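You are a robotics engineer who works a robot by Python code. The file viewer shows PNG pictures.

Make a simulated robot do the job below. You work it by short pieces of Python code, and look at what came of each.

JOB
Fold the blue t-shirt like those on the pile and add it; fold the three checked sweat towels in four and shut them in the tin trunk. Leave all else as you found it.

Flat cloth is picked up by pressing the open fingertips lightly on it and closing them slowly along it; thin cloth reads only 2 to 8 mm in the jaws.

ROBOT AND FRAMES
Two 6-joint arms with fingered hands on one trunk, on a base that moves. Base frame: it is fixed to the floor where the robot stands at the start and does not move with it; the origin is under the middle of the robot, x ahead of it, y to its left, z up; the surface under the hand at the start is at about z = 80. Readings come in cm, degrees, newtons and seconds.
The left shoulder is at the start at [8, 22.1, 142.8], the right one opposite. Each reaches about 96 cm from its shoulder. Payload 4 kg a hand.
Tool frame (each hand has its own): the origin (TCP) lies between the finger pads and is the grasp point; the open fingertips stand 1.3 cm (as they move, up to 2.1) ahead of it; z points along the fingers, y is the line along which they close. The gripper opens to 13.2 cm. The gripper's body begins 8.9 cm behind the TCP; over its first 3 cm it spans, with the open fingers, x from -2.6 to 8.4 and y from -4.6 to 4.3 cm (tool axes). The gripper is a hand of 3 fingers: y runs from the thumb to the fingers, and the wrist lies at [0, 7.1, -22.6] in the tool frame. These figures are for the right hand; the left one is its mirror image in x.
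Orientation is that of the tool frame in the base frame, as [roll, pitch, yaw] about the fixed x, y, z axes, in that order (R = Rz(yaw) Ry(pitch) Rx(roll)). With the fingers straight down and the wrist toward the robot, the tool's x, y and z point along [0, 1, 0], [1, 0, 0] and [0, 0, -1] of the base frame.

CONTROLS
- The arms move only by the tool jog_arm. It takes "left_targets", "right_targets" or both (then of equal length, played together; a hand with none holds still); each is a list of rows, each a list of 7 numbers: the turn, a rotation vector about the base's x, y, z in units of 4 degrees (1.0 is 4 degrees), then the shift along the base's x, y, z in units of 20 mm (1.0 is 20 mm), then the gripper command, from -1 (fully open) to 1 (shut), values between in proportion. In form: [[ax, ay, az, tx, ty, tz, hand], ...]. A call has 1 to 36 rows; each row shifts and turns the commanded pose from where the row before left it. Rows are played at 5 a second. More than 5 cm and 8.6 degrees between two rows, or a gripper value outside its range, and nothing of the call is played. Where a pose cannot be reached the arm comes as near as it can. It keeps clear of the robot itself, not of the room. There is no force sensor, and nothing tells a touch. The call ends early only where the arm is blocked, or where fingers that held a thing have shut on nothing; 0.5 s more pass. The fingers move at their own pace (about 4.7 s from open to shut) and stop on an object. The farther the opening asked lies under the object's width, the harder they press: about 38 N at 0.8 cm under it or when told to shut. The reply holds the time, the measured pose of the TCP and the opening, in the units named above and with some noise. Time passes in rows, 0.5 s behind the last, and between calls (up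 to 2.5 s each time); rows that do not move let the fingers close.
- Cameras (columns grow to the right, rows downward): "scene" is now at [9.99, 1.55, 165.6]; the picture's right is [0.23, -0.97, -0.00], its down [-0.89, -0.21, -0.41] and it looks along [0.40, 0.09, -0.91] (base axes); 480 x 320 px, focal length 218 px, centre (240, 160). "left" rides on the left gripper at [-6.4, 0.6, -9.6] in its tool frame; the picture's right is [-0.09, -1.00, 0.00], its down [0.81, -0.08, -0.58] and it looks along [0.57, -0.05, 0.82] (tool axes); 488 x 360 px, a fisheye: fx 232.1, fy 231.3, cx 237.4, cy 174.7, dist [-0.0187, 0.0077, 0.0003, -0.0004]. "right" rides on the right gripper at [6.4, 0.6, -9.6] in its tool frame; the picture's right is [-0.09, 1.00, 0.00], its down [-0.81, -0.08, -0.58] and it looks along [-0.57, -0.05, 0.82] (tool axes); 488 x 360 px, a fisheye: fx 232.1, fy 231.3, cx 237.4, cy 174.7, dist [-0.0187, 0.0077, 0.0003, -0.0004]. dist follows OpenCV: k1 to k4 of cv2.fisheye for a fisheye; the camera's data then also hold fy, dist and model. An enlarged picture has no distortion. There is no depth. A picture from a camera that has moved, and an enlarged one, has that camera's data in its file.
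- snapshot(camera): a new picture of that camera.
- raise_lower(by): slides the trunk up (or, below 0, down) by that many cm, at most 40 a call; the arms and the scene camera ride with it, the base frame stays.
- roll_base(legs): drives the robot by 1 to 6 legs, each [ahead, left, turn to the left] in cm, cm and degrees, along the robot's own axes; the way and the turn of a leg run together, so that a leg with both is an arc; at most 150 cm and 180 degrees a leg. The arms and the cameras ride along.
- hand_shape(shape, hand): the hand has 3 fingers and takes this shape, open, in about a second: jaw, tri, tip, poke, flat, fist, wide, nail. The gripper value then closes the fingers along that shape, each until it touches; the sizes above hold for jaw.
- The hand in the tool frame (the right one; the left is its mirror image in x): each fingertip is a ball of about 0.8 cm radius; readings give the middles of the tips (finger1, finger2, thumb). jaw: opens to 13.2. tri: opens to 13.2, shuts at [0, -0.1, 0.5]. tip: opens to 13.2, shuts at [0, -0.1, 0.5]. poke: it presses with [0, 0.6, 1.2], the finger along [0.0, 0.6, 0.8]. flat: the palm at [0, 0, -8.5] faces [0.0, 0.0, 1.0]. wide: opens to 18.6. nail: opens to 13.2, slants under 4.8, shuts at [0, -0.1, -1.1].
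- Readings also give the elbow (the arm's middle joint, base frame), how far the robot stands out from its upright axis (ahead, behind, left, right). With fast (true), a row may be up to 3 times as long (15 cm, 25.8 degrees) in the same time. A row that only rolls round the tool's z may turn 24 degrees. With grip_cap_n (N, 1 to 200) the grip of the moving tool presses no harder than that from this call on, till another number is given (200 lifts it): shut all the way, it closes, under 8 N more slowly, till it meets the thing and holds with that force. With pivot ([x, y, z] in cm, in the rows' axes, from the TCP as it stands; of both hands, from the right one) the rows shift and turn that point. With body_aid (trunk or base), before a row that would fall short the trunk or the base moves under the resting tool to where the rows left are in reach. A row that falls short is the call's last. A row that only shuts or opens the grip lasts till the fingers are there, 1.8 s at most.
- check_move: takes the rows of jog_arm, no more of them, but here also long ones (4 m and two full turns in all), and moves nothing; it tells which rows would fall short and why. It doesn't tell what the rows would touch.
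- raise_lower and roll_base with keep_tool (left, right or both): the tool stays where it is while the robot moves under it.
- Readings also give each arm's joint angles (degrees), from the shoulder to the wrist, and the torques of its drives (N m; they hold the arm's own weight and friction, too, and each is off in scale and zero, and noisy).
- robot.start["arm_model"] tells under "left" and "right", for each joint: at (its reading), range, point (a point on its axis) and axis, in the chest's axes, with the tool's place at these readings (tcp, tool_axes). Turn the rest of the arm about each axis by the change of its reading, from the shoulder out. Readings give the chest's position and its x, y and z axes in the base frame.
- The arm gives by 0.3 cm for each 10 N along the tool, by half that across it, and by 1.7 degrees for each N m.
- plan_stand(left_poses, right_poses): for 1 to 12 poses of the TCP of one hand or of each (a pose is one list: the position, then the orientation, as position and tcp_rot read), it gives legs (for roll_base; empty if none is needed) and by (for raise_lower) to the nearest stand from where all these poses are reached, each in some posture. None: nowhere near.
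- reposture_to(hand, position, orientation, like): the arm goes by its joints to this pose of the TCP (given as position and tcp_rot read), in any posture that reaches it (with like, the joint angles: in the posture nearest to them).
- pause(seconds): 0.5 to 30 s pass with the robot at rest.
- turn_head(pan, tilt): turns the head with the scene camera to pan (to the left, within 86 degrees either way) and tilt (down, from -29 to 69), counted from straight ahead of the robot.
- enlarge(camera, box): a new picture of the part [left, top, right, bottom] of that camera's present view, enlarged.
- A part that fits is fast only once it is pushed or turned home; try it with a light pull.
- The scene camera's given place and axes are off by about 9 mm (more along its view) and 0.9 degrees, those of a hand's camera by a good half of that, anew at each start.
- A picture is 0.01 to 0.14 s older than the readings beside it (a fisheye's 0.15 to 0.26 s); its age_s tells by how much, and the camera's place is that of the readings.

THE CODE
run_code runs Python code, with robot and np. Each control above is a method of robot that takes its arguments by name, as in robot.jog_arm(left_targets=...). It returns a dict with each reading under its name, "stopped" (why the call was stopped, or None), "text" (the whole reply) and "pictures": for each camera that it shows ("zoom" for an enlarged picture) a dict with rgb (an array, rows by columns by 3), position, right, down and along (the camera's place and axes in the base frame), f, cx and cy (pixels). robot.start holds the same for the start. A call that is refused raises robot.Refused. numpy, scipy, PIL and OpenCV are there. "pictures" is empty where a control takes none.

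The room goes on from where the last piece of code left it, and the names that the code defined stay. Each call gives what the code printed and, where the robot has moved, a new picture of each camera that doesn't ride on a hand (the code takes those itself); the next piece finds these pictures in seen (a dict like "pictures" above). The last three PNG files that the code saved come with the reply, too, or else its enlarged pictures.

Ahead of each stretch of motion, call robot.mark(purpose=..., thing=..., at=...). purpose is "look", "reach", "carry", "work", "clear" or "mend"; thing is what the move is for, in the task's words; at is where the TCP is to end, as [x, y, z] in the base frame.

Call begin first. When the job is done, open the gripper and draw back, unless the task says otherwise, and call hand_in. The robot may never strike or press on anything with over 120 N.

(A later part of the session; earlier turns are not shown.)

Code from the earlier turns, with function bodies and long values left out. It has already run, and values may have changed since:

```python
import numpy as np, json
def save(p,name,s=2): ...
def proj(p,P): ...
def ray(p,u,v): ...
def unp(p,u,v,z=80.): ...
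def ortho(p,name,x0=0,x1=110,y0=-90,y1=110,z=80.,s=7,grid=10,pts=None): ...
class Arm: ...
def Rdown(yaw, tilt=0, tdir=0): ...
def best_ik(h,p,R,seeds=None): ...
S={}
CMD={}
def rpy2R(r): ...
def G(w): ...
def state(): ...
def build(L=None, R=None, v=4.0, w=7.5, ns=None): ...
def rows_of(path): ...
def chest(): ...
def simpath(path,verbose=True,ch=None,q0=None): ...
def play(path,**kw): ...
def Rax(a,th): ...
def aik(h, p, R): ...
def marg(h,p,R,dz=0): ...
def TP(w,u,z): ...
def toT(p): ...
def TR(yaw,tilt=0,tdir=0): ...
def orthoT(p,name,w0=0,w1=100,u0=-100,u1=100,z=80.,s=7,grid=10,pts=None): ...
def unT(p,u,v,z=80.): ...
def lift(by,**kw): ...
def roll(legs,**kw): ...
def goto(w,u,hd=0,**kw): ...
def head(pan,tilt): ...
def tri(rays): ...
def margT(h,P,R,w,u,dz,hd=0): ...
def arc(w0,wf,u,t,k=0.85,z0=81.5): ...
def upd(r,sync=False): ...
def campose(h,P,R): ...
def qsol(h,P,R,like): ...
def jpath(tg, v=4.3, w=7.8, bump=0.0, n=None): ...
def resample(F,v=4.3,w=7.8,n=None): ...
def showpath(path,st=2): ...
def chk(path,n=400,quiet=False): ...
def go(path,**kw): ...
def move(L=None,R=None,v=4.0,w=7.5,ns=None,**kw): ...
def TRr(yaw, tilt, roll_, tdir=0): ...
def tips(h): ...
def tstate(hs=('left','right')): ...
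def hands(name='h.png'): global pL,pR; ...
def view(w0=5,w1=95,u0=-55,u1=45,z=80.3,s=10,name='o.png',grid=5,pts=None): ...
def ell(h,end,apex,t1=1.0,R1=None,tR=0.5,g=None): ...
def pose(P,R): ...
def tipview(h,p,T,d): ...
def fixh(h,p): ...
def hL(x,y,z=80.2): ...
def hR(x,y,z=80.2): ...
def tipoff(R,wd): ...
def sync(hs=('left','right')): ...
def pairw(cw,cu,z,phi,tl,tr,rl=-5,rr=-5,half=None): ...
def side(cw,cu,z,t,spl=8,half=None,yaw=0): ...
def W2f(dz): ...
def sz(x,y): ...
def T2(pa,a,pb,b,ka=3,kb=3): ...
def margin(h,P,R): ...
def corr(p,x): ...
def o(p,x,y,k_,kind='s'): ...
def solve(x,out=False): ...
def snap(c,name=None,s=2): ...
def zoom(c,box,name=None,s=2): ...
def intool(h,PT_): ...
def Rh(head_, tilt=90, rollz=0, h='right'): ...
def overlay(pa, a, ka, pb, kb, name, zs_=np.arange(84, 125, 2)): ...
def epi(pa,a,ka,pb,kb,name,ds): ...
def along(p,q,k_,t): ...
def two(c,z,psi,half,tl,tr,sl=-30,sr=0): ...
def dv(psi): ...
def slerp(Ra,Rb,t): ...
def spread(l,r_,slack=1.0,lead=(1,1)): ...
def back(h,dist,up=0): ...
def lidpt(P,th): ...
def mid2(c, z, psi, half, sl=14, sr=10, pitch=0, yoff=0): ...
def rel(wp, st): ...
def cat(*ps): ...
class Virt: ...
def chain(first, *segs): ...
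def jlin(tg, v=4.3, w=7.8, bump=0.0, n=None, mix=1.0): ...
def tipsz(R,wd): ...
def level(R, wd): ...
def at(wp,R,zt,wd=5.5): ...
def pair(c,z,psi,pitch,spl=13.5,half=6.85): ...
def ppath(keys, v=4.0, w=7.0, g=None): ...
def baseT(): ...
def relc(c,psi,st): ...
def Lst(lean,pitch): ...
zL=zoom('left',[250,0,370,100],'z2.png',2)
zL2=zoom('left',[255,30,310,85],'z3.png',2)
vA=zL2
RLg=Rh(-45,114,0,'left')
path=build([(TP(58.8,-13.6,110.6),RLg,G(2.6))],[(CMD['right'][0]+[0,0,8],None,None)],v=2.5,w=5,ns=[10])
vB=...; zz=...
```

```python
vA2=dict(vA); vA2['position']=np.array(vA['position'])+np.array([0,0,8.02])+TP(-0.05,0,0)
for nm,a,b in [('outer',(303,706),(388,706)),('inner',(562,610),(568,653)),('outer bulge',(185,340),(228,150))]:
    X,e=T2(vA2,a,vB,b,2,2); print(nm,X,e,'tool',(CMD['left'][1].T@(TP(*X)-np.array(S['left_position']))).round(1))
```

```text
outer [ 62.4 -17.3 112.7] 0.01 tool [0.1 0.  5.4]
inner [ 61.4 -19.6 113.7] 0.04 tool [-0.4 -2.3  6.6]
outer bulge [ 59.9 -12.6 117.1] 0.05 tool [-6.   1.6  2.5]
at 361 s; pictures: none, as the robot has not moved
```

```python
P0=CMD['left'][0].copy(); R0=CMD['left'][1]
move([(P0+R0@[-1.6,0.3,2.8],None,G(1.5)),(P0+R0@[-1.8,0.3,5.8],None,None)],None,v=[1.0,1.0])
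tstate(('left',)); hands(); vB=zoom('left',[170,80,310,220],'z2.png',2)
```

```text
left T [ 62.3  -16.83 114.57] cmd-meas [-0.06  0.22  0.03] w 1.44 tipz [115.12 112.91 113.94] tq [-1.11, 18.31, -0.68, 6.46, 1.18, -0.37, -0.13]
at 363 s; pictures: scene, h.png, z2.png
```

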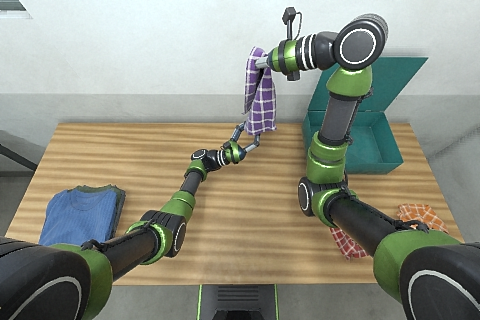

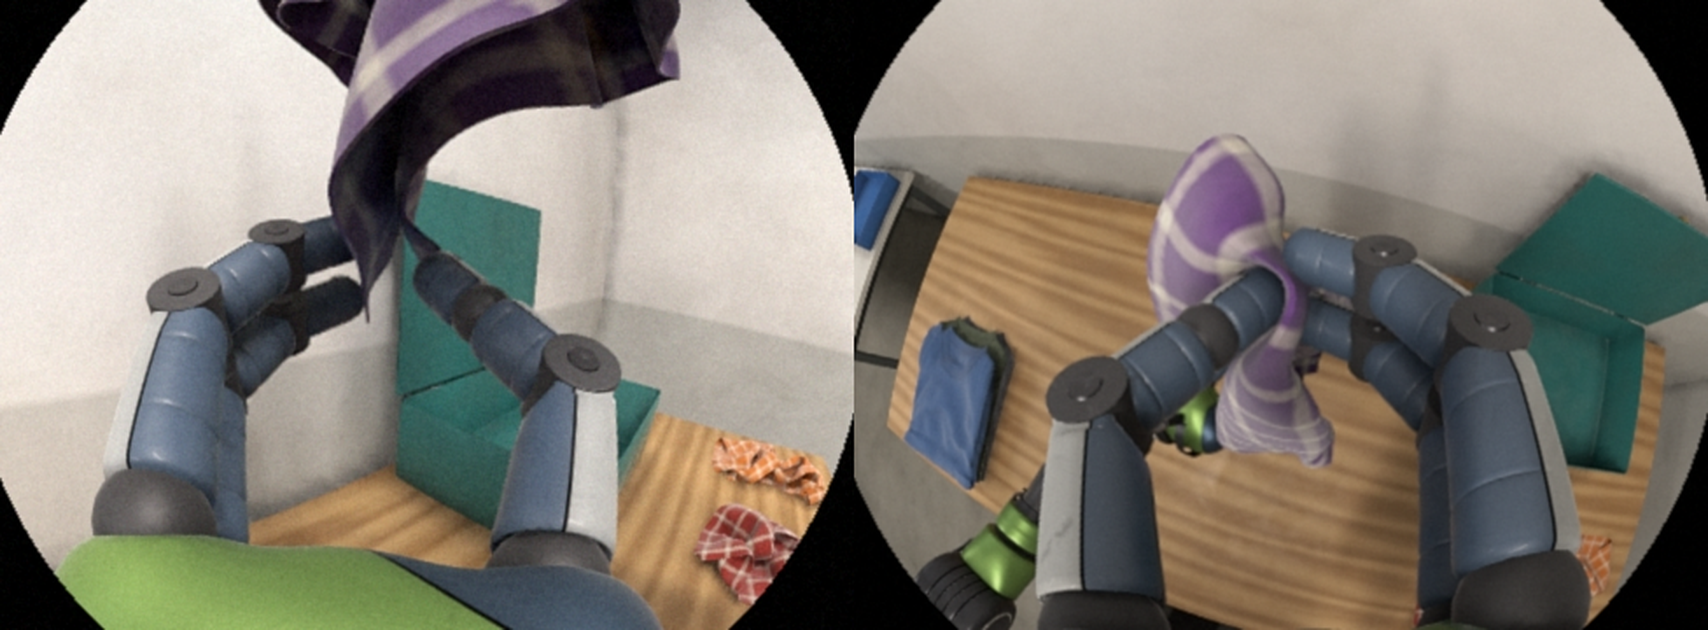

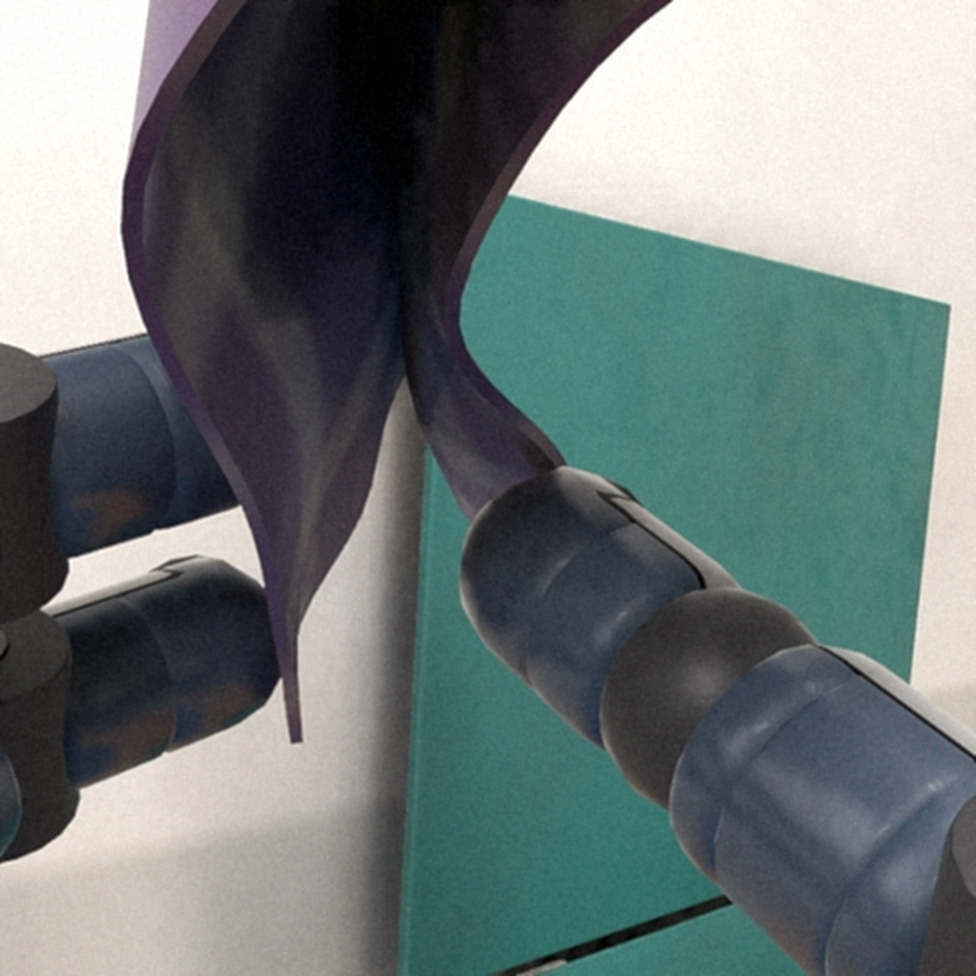

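```python
move([(None,None,1.0),None],None,ns=[3,2])
tstate(('left',)); vB=zoom('left',[170,80,310,220],'z2.png',2)
```

```text
left T [ 62.28 -16.85 114.59] cmd-meas [-0.04  0.23  0.01] w 0.72 tipz [114.95 112.74 113.71] tq [0.05, 17.86, -0.56, 7.06, 1.12, -0.51, -0.06]
at 365 s; pictures: scene, z2.png
```

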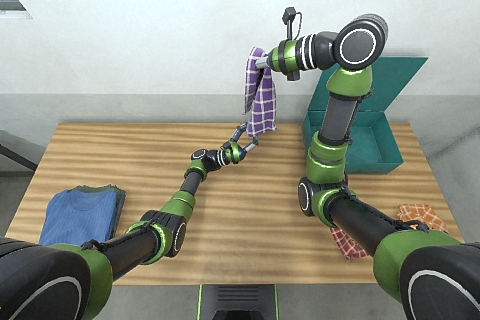

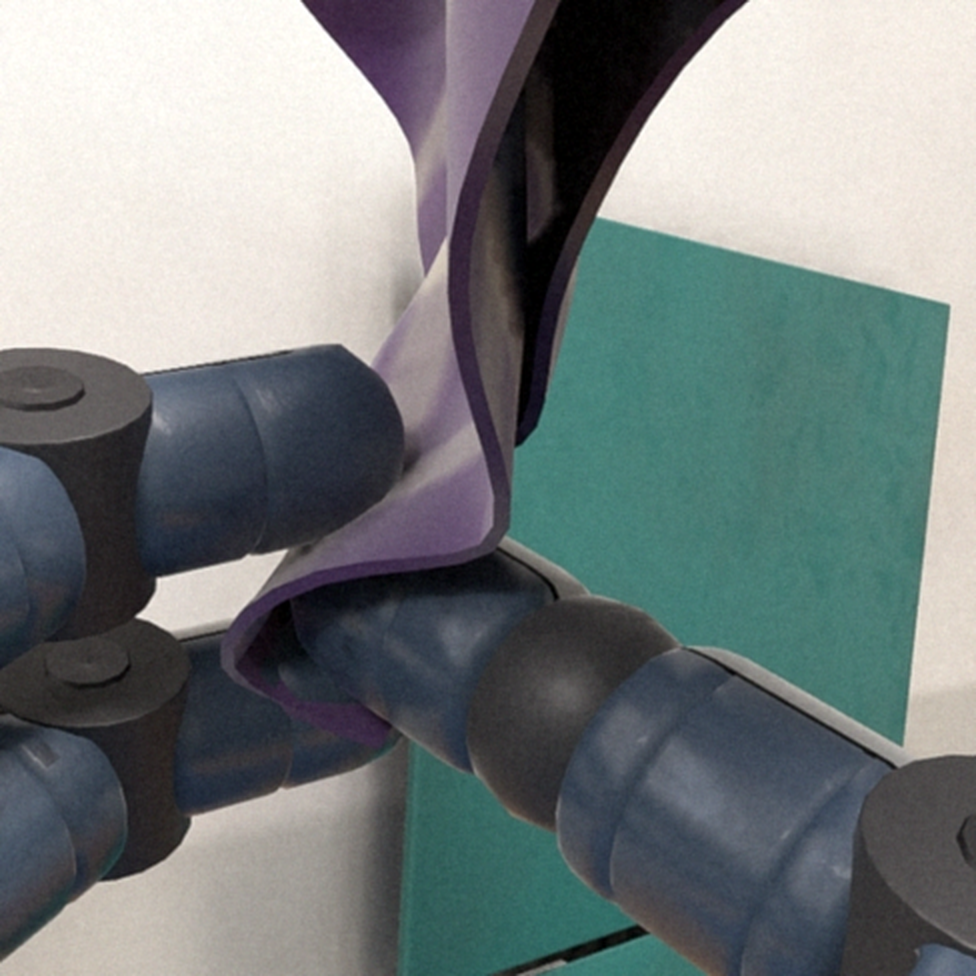

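```python
for P in [(56,-6,137),(60,-8,137),(60,-8,132)]:
    for hd in (-30,-45,-70):
        print(P,hd,[(t_,r_,margin('left',TP(*P),Rh(hd,t_,r_,'left'))) for t_ in (45,60,75) for r_ in (-60,-90)])
print()
for P in [(58,-8,106),(62,-10,106)]:
    print(P,[(hd,t_,margin('right',TP(*P),Rh(hd,t_))) for hd in (20,45,70) for t_ in (80,100)])
```

```text
(56, -6, 137) -30 [(45, -60, 6), (45, -90, 3), (60, -60, 7), (60, -90, 5), (75, -60, 12), (75, -90, 11)]
(56, -6, 137) -45 [(45, -60, 13), (45, -90, 8), (60, -60, 14), (60, -90, 10), (75, -60, 19), (75, -90, 15)]
(56, -6, 137) -70 [(45, -60, 16), (45, -90, 22), (60, -60, 23), (60, -90, 25), (75, -60, 28), (75, -90, 30)]
(60, -8, 137) -30 [(45, -60, 14), (45, -90, 2), (60, -60, 14), (60, -90, 12), (75, -60, 18), (75, -90, 17)]
(60, -8, 137) -45 [(45, -60, 20), (45, -90, 15), (60, -60, 21), (60, -90, 16), (75, -60, 25), (75, -90, 22)]
(60, -8, 137) -70 [(45, -60, 18), (45, -90, 29), (60, -60, 26), (60, -90, 32), (75, -60, 30), (75, -90, 37)]
(60, -8, 132) -30 [(45, -60, 17), (45, -90, 6), (60, -60, 18), (60, -90, 16), (75, -60, 24), (75, -90, 23)]
(60, -8, 132) -45 [(45, -60, 23), (45, -90, 19), (60, -60, 25), (60, -90, 21), (75, -60, 30), (75, -90, 27)]
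(60, -8, 132) -70 [(45, -60, 19), (45, -90, 32), (60, -60, 25), (60, -90, 36), (75, -60, 27), (75, -90, 42)]

(58, -8, 106) [(20, 80, 58), (20, 100, 38), (45, 80, 38), (45, 100, 32), (70, 80, 11), (70, 100, -99)]
(62, -10, 106) [(20, 80, 63), (20, 100, 42), (45, 80, 35), (45, 100, 28), (70, 80, 10), (70, 100, -99)]
at 365 s; pictures: none, as the robot has not moved
```

```python
RLh=Rh(-45,65,-80,'left'); RLm=Rh(-45,95,-35,'left')
path=build([(TP(59,-10,118),RLm,None),(TP(58.5,-6,130),RLh,None)],[(TP(68,-21,137),None,None),(TP(73,-24,130),Rh(15,50),None)],v=3,w=7)
ok,_=simpath(path)
print([round(float(np.linalg.norm(a[0]-b[0]))) for a,b in zip(path['left'],path['right'])])
robot.mark(purpose='work',thing='purple sweat towel',at=[float(x) for x in TP(60,-7,138)])
if go(path):
    tstate(); hands(); sc=snap('scene')
    c_=proj(sc,np.array([TP(64,-14,120)]))[0]
    zz=zoom('scene',[c_[0]-55,c_[1]-55,c_[0]+55,c_[1]+55],'z.png',3)
```

```text
left rows 14 maxerr 0.01 bad [] qmin [ -9.  -7.   0.  58.  86. -87. -33.] qmax [  2.  11.   0. 123. 117. -51. 105.] end [  2.  -5.   0. 123.  86. -51. 105.] step 15
right rows 14 maxerr 0.00 bad [] qmin [  -4.   24.    0.  105.   52. -107.   74.] qmax [  2.  28.   0. 127.  55. -91.  95.] end [  2.  24.   0. 105.  52. -91.  74.] step 2
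[27, 26, 25, 24, 24, 24, 23, 22, 21, 21, 21, 21, 22, 23]
left T [ 58.55  -6.23 130.05] cmd-meas [-0.05  0.23 -0.05] w 0.61 tipz [128.82 128.89 129.46] tq [-0.32, 10.18, -0.16, 7.81, 0.96, 0.49, 0.09]
right T [ 72.95 -24.27 129.96] cmd-meas [0.05 0.27 0.04] w 0.68 tipz [129.83 127.95 129.12] tq [-0.35, 23.28, -0.52, 9.04, 0.51, 0.48, -0.38]
at 370 s; pictures: scene, h.png, z.png
```

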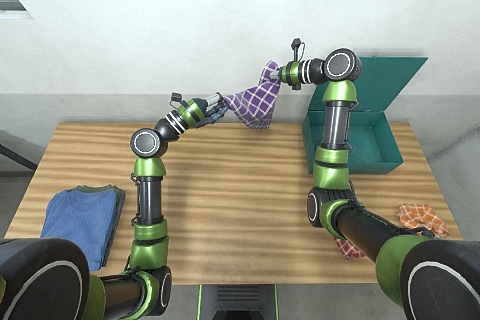

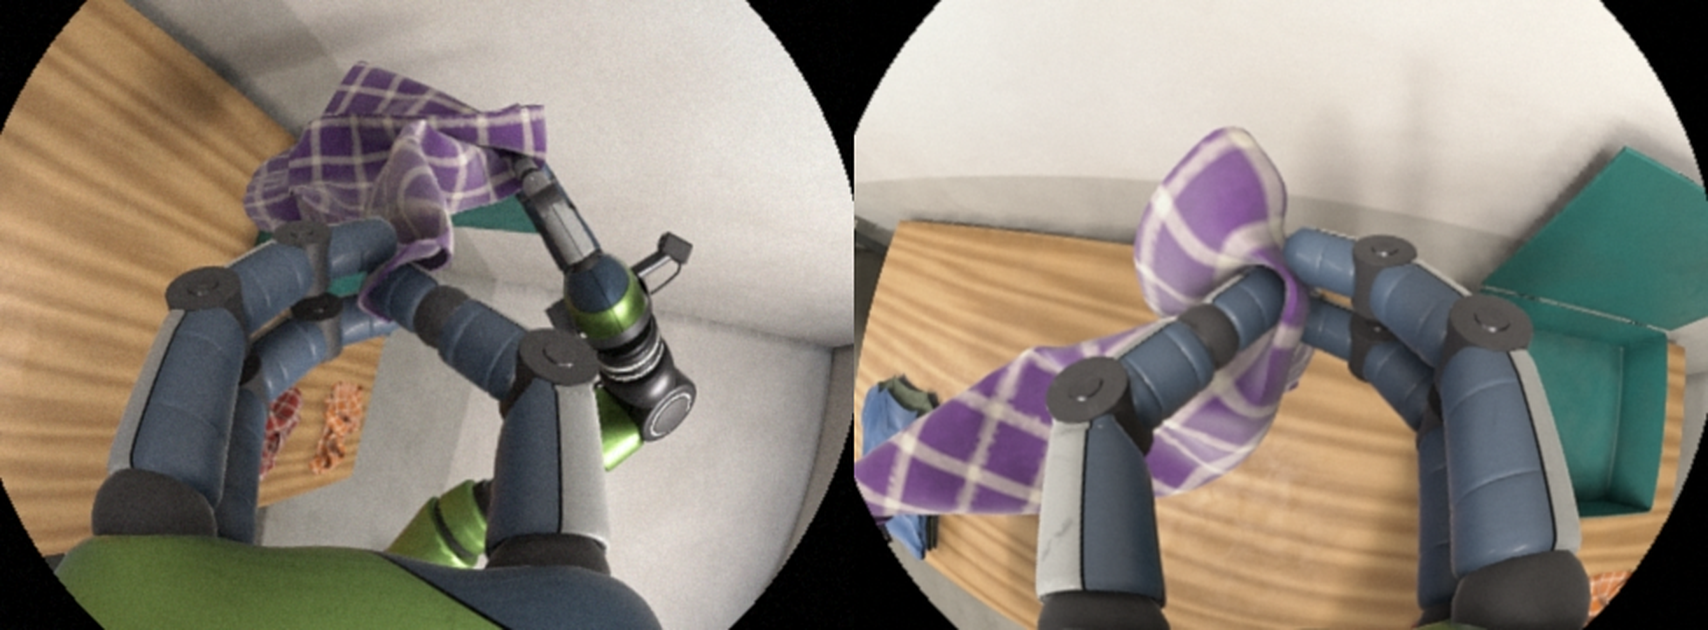

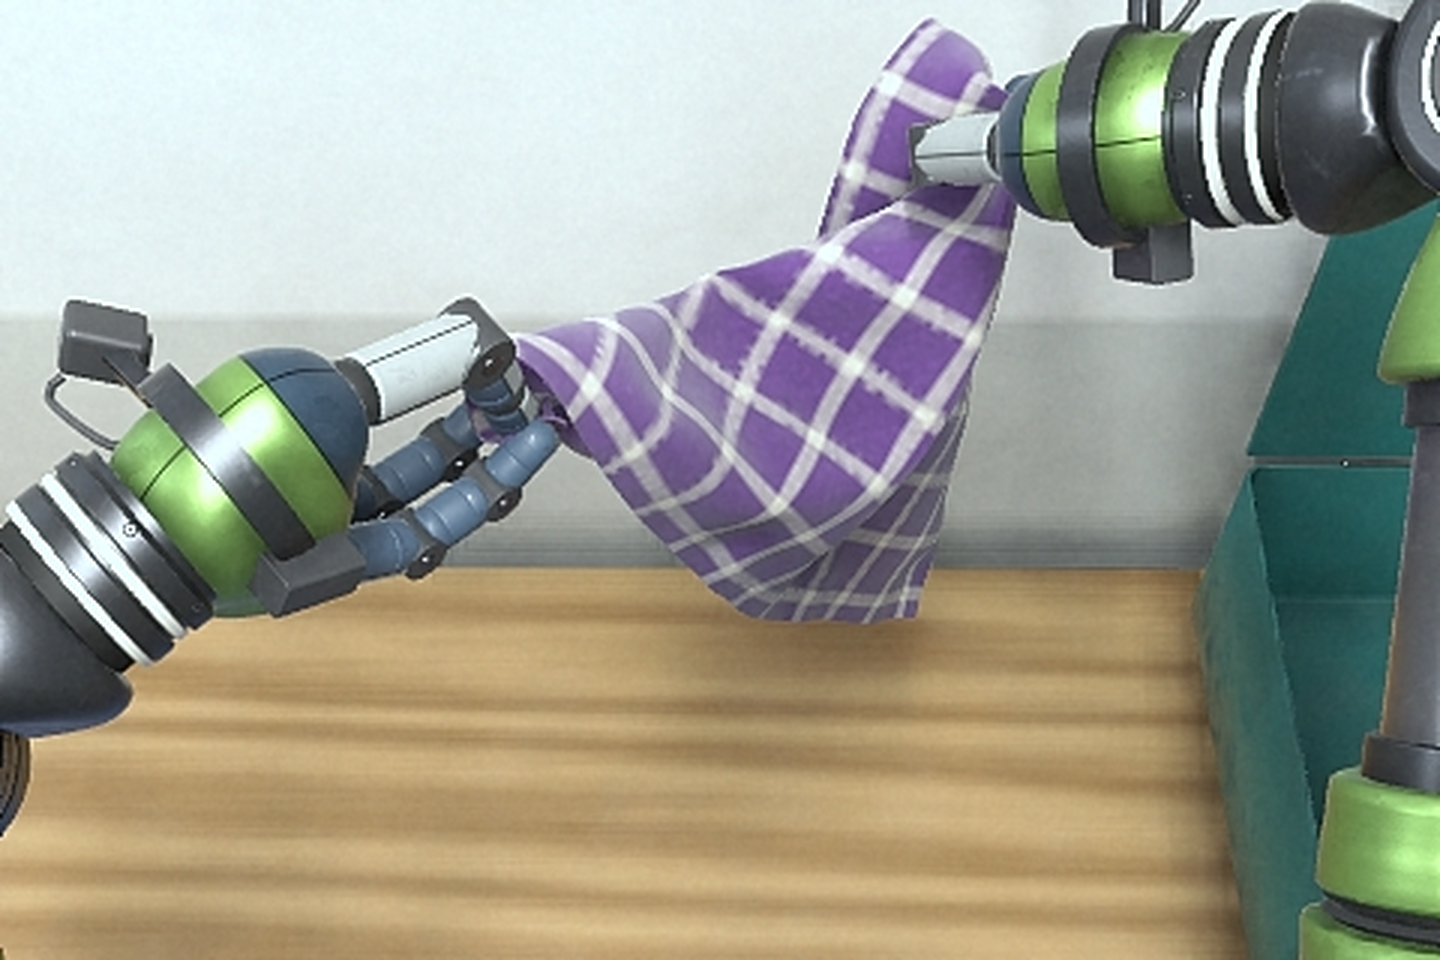

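```python
a=CMD['left'][0].copy()
path=build([(a+[0,0,2],None,None),(TP(59.5,-6.5,136),None,None),(TP(60,-7,139),None,None),None],
           [(None,None,G(3.0)),(TP(65,-31,129),Rh(22,60),None),(TP(53,-27,118),Rh(35,76),None),(TP(48,-20,110),Rh(45,90),None)],v=3.6,w=7,ns=[6,0,0,0])
ok,_=simpath(path)
if go(path):
    robot.pause(seconds=1.0)
    tstate(); hands(); sc=snap('scene')
    c_=proj(sc,np.array([TP(60,-8,116)]))[0]
    zz=zoom('scene',[c_[0]-65,c_[1]-65,c_[0]+65,c_[1]+65],'z.png',3)
```

```text
left rows 18 maxerr 0.01 bad [] qmin [  0.  -5.   0. 123.  73. -53. 106.] qmax [  2.   4.   0. 130.  86. -51. 126.] end [  0.   4.   0. 130.  73. -53. 126.] step 3
right rows 18 maxerr 0.01 bad [] qmin [   2.  -14.    0.   91.   52. -100.  -12.] qmax [ 22.  24.   0. 117.  88. -91.  74.] end [  15.  -14.    0.   91.   88. -100.  -12.] step 8
left T [ 60.09  -7.21 139.  ] cmd-meas [-0.09  0.21 -0.  ] w 0.61 tipz [137.76 137.85 138.41] tq [-0.3, 13.76, -0.53, 6.7, 0.83, 0.68, -0.1]
right T [ 47.92 -20.25 109.99] cmd-meas [0.08 0.25 0.01] w 2.81 tipz [110.39 108.   109.22] tq [-0.77, 7.32, 0.64, 8.17, 1.12, -0.39, -0.22]
at 377 s; pictures: scene, h.png, z.png
```

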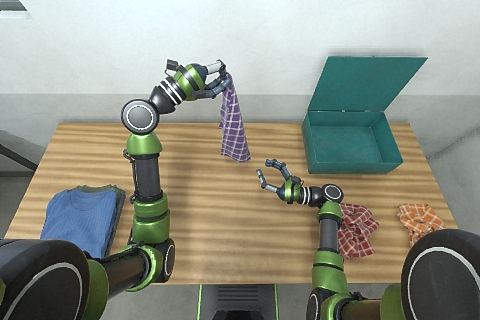

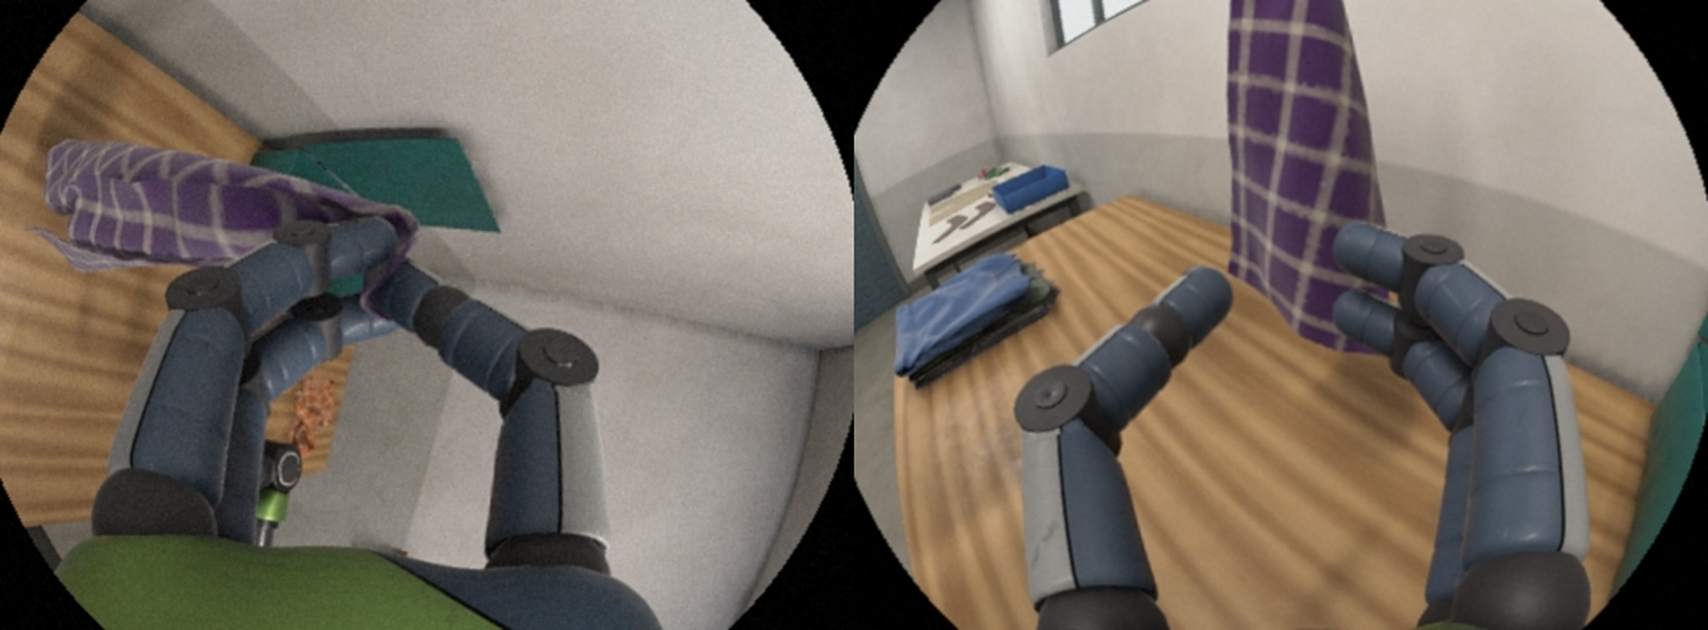

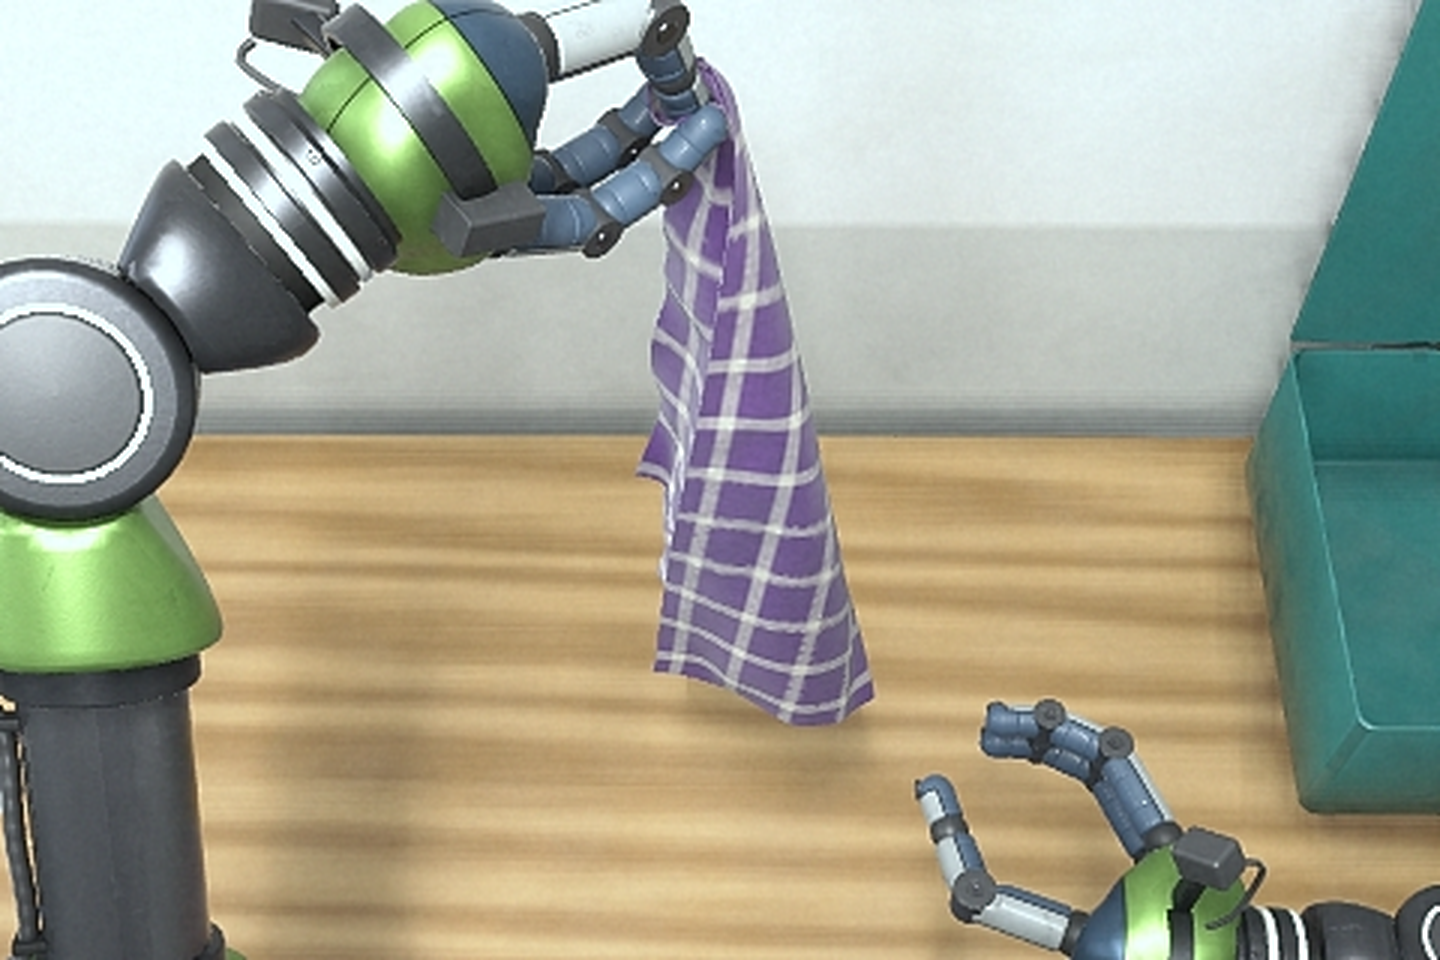

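```python
zL=zoom('left',[10,60,130,180],'z2.png',2)
zL3=zoom('left',[130,70,280,220],'z3.png',2)
zS=zoom('scene',[210,95,255,170],'z.png',3)
```

```text
at 381 s; pictures: z2.png, z3.png, z.png
```

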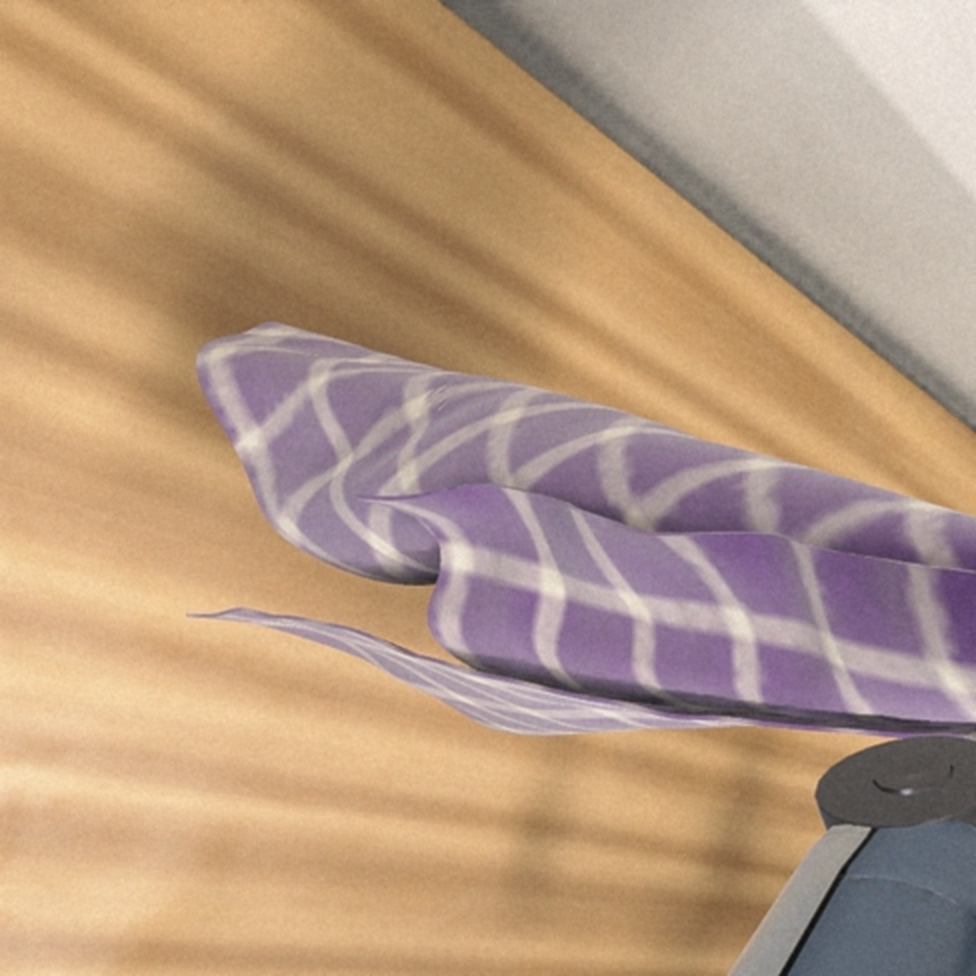

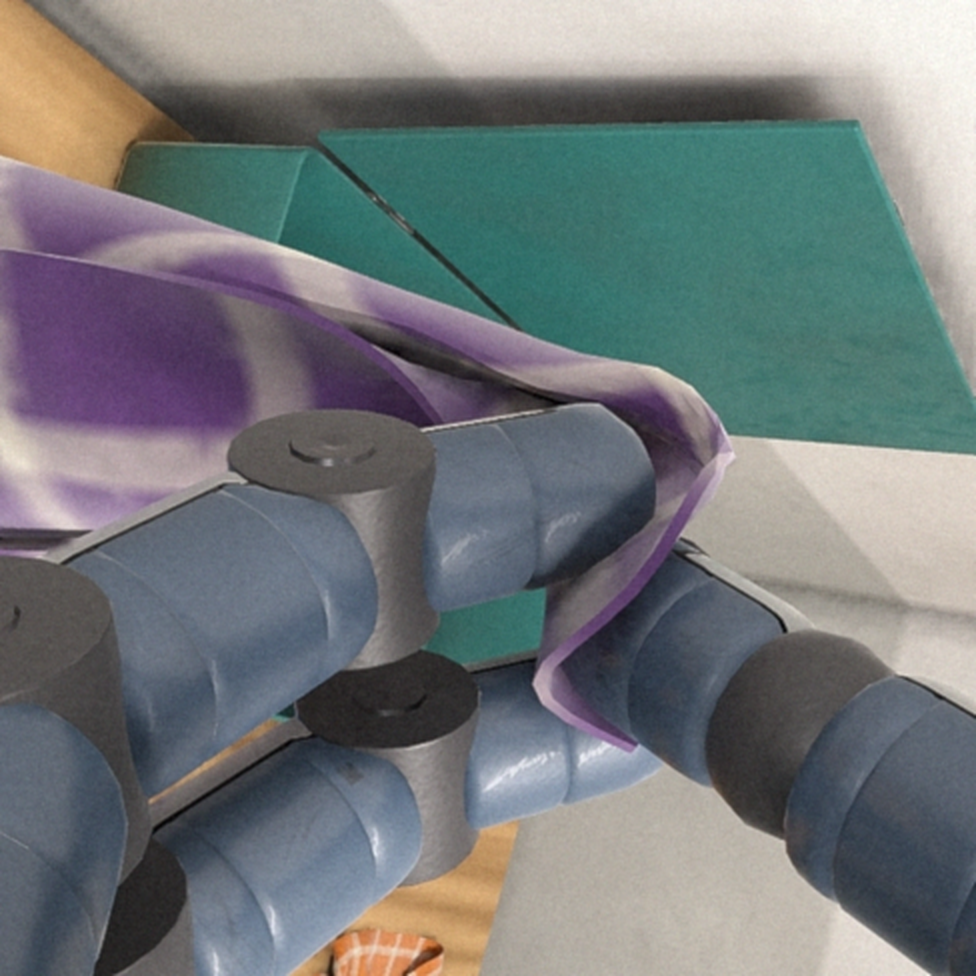

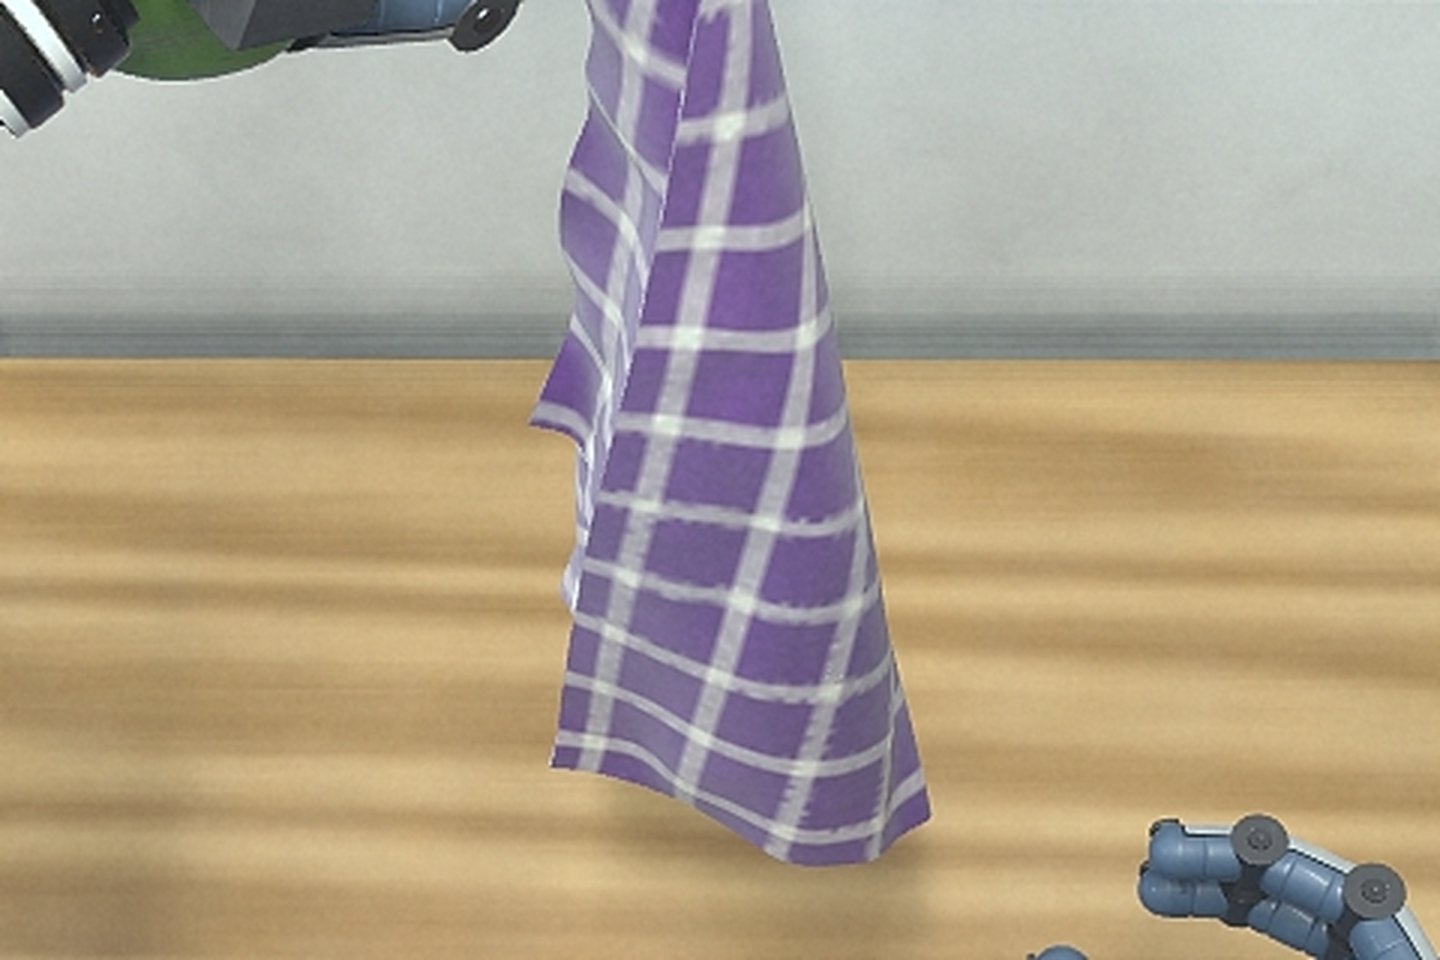

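```python
print('K2',T2(zS,(530,423),zL,(358,497),3,2))
print('K2 stripe cross',T2(zS,(590,440),zL,(455,555),3,2))
print('long corner',T2(zS,(552,767),zL,(187,616),3,2))
print('hem pts',T2(zS,(568,178),zL,(680,535),3,2),T2(zS,(572,320),zL,(513,490),3,2))
zR=zoom('right',[190,0,330,210],'z2.png',2)
print(toT(zL['position']).round(1))
```

```text
K2 (array([ 61.8,  -3. , 114.2]), 0.21)
K2 stripe cross (array([ 61.2,  -4.8, 114.2]), 0.18)
long corner (array([ 57.6,  -3.3, 101.7]), 0.2)
hem pts (array([ 62.3,  -4.8, 124.1]), 0.12) (array([ 62.9,  -4.4, 117.4]), 0.21)
[ 58.1   4.  145. ]
at 381 s; pictures: z2.png
```

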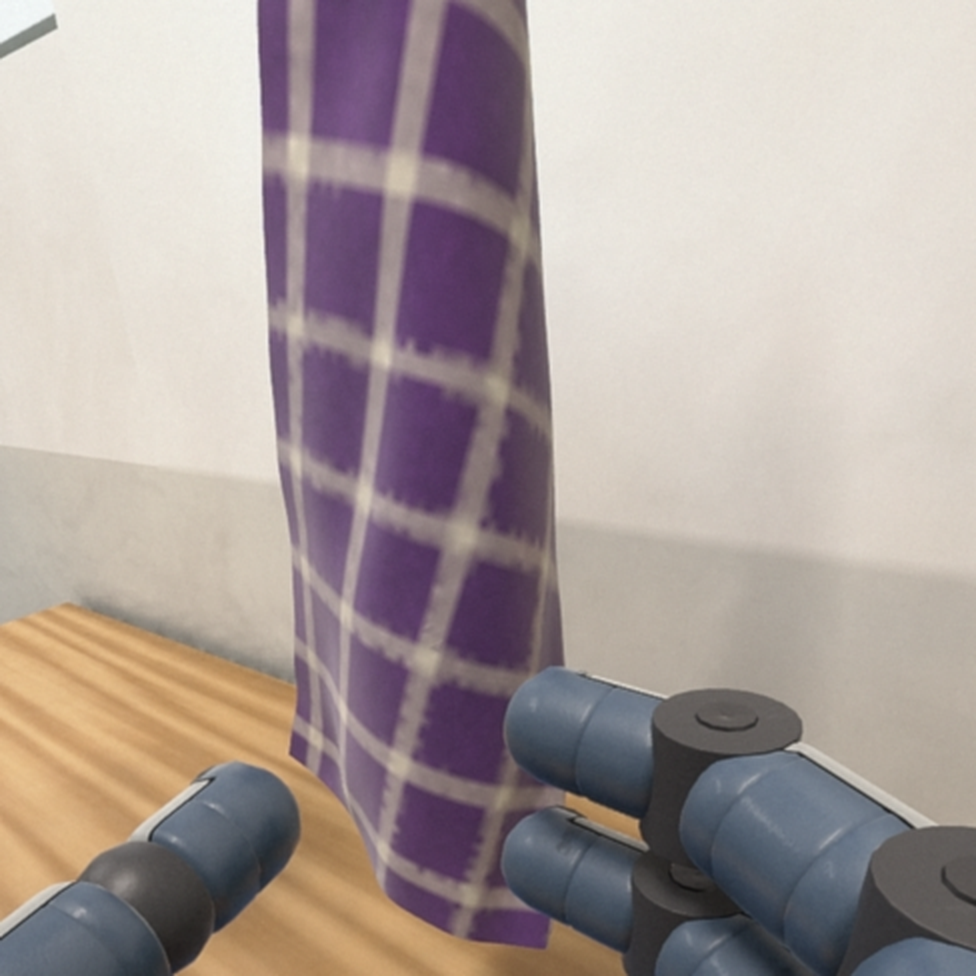

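```python
print('long corner (right cam)',T2(zS,(552,767),zR,(291,753),3,2))
for a,b in [((598,742),(315,738)),((602,690),(310,668)),((612,632),(303,570)),((627,577),(295,462)),((648,507),(292,322)),((668,425),(297,152))]:
    print(T2(zS,a,zR,b,3,2))
def onw(p,q,k,w):
    o_=toT(p['position']); d_=toT(ray(p,(q[0]+.5)/k-.5,(q[1]+.5)/k-.5)); return (o_+d_*(w-o_[0])/d_[0]).round(1)
print([onw(zS,q,3,57.8)[2] for q in [(598,742),(602,690),(612,632),(627,577),(648,507),(668,425),(688,337),(708,237),(730,125),(740,15)]])
zT=zoom('scene',[215,65,250,110],'z.png',3)
```

```text
long corner (right cam) (array([ 58.2,  -3.1, 100.8]), 0.15)
(array([ 58.4,  -4.6, 102. ]), 0.07)
(array([ 58.5,  -4.9, 104.9]), 0.02)
(array([ 58.4,  -5.4, 108.6]), 0.05)
(array([ 58.1,  -6. , 112. ]), 0.08)
(array([ 58.1,  -6.8, 115.7]), 0.07)
(array([ 58.3,  -7.5, 119.1]), 0.09)
[np.float64(102.9), np.float64(106.1), np.float64(109.4), np.float64(112.4), np.float64(116.0), np.float64(119.8), np.float64(123.5), np.float64(127.4), np.float64(131.3), np.float64(134.7)]
at 381 s; pictures: z.png
```

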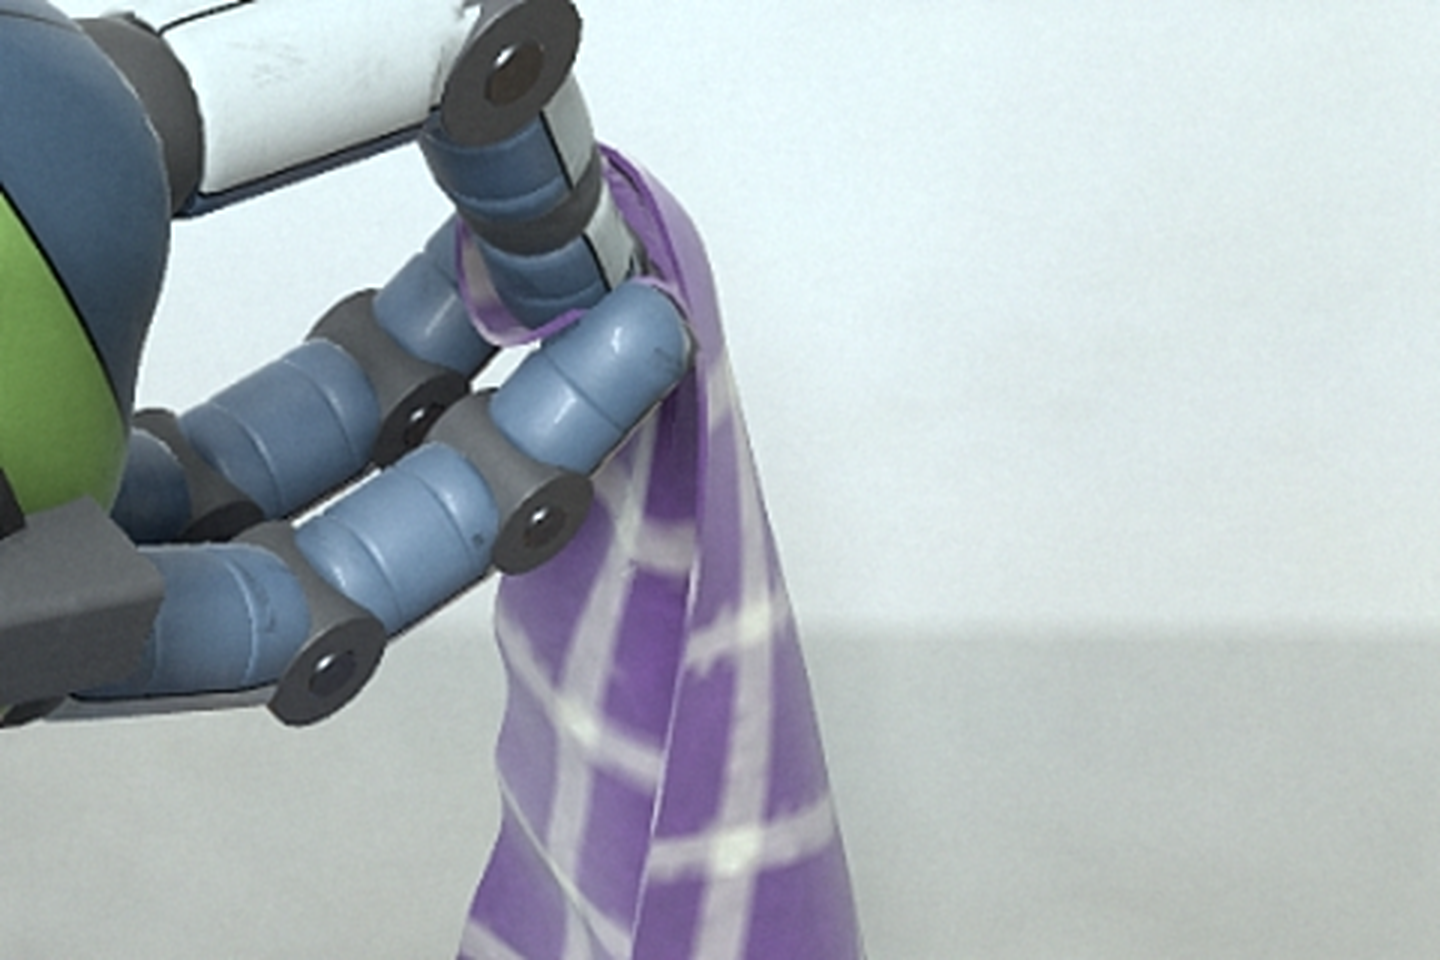

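```python
for P in [(66,-8,137),(70,-10,137),(70,-4,135)]:
    print(P,[(hd,t_,r_,margin('left',TP(*P),Rh(hd,t_,r_,'left'))) for hd in (35,55) for t_ in (50,65) for r_ in (-10,-40,-70)])
for P in [(64,-8,114),(66,-10,114),(56,-8,114)]:
    print(P,[(hd,t_,margin('right',TP(*P),Rh(hd,t_))) for hd in (-40,-20,0,20) for t_ in (80,100)])
```

```text
(66, -8, 137) [(35, 50, -10, 30), (35, 50, -40, 0), (35, 50, -70, 19), (35, 65, -10, 31), (35, 65, -40, -5), (35, 65, -70, 31), (55, 50, -10, 17), (55, 50, -40, -1), (55, 50, -70, 30), (55, 65, -10, 17), (55, 65, -40, 3), (55, 65, -70, 37)]
(70, -10, 137) [(35, 50, -10, 32), (35, 50, -40, -2), (35, 50, -70, 23), (35, 65, -10, 34), (35, 65, -40, -8), (35, 65, -70, 35), (55, 50, -10, 14), (55, 50, -40, 3), (55, 50, -70, 32), (55, 65, -10, 14), (55, 65, -40, 7), (55, 65, -70, 37)]
(70, -4, 135) [(35, 50, -10, 34), (35, 50, -40, 2), (35, 50, -70, 21), (35, 65, -10, 34), (35, 65, -40, -5), (35, 65, -70, 34), (55, 50, -10, 18), (55, 50, -40, 0), (55, 50, -70, 33), (55, 65, -10, 17), (55, 65, -40, 6), (55, 65, -70, 41)]
(64, -8, 114) [(-40, 80, -6), (-40, 100, 15), (-20, 80, 7), (-20, 100, 30), (0, 80, 53), (0, 100, 11), (20, 80, 54), (20, 100, 51)]
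(66, -10, 114) [(-40, 80, -6), (-40, 100, 17), (-20, 80, 12), (-20, 100, 23), (0, 80, 54), (0, 100, 20), (20, 80, 56), (20, 100, 53)]
(56, -8, 114) [(-40, 80, -7), (-40, 100, 7), (-20, 80, 2), (-20, 100, 19), (0, 80, 43), (0, 100, -10), (20, 80, 43), (20, 100, 48)]
at 381 s; pictures: none, as the robot has not moved
```

```python
L=[(TP(63,-7,138.5),Rh(-15,62,-45,'left'),None),(TP(66,-7,138),Rh(18,59,-15,'left'),None),(TP(68,-6,137.5),Rh(52,57,0,'left'),None)]
R=[(TP(48.5,-17,110.5),Rh(34,90),None),(TP(49,-14,111),Rh(22,90),None),(TP(50,-12,111.5),Rh(10,90),None)]
path=build(L,R,v=3,w=7)
ok,_=simpath(path)
if go(path):
    tstate(); hands(); sc=snap('scene')
    c_=proj(sc,np.array([TP(66,-7,116)]))[0]
    zS=zoom('scene',[c_[0]-55,c_[1]-55,c_[0]+55,c_[1]+55],'z.png',3)
```

```text
left rows 15 maxerr 0.00 bad [] qmin [-34.   5.   0. 106. -37. -80. 117.] qmax [ -2.  30.   0. 133.  66. -53. 140.] end [-34.  30.   0. 106. -37. -80. 140.] step 10
right rows 15 maxerr 0.01 bad [] qmin [-30. -24.   0.  93.  89. -96. -32.] qmax [ 13. -15.   0. 101. 120. -23. -12.] end [-30. -23.   0. 101. 120. -23. -32.] step 6
left T [ 68.05  -6.24 137.5 ] cmd-meas [-0.05  0.24 -0.  ] w 0.53 tipz [137.5  135.66 136.77] tq [0.76, 25.26, -0.2, 7.1, -0.39, 0.94, -0.27]
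right T [ 49.97 -12.28 111.45] cmd-meas [0.03 0.28 0.05] w 2.81 tipz [111.87 109.48 110.66] tq [-0.68, 4.69, -0.63, 9.83, 0.19, -0.4, -0.33]
at 386 s; pictures: scene, h.png, z.png
```

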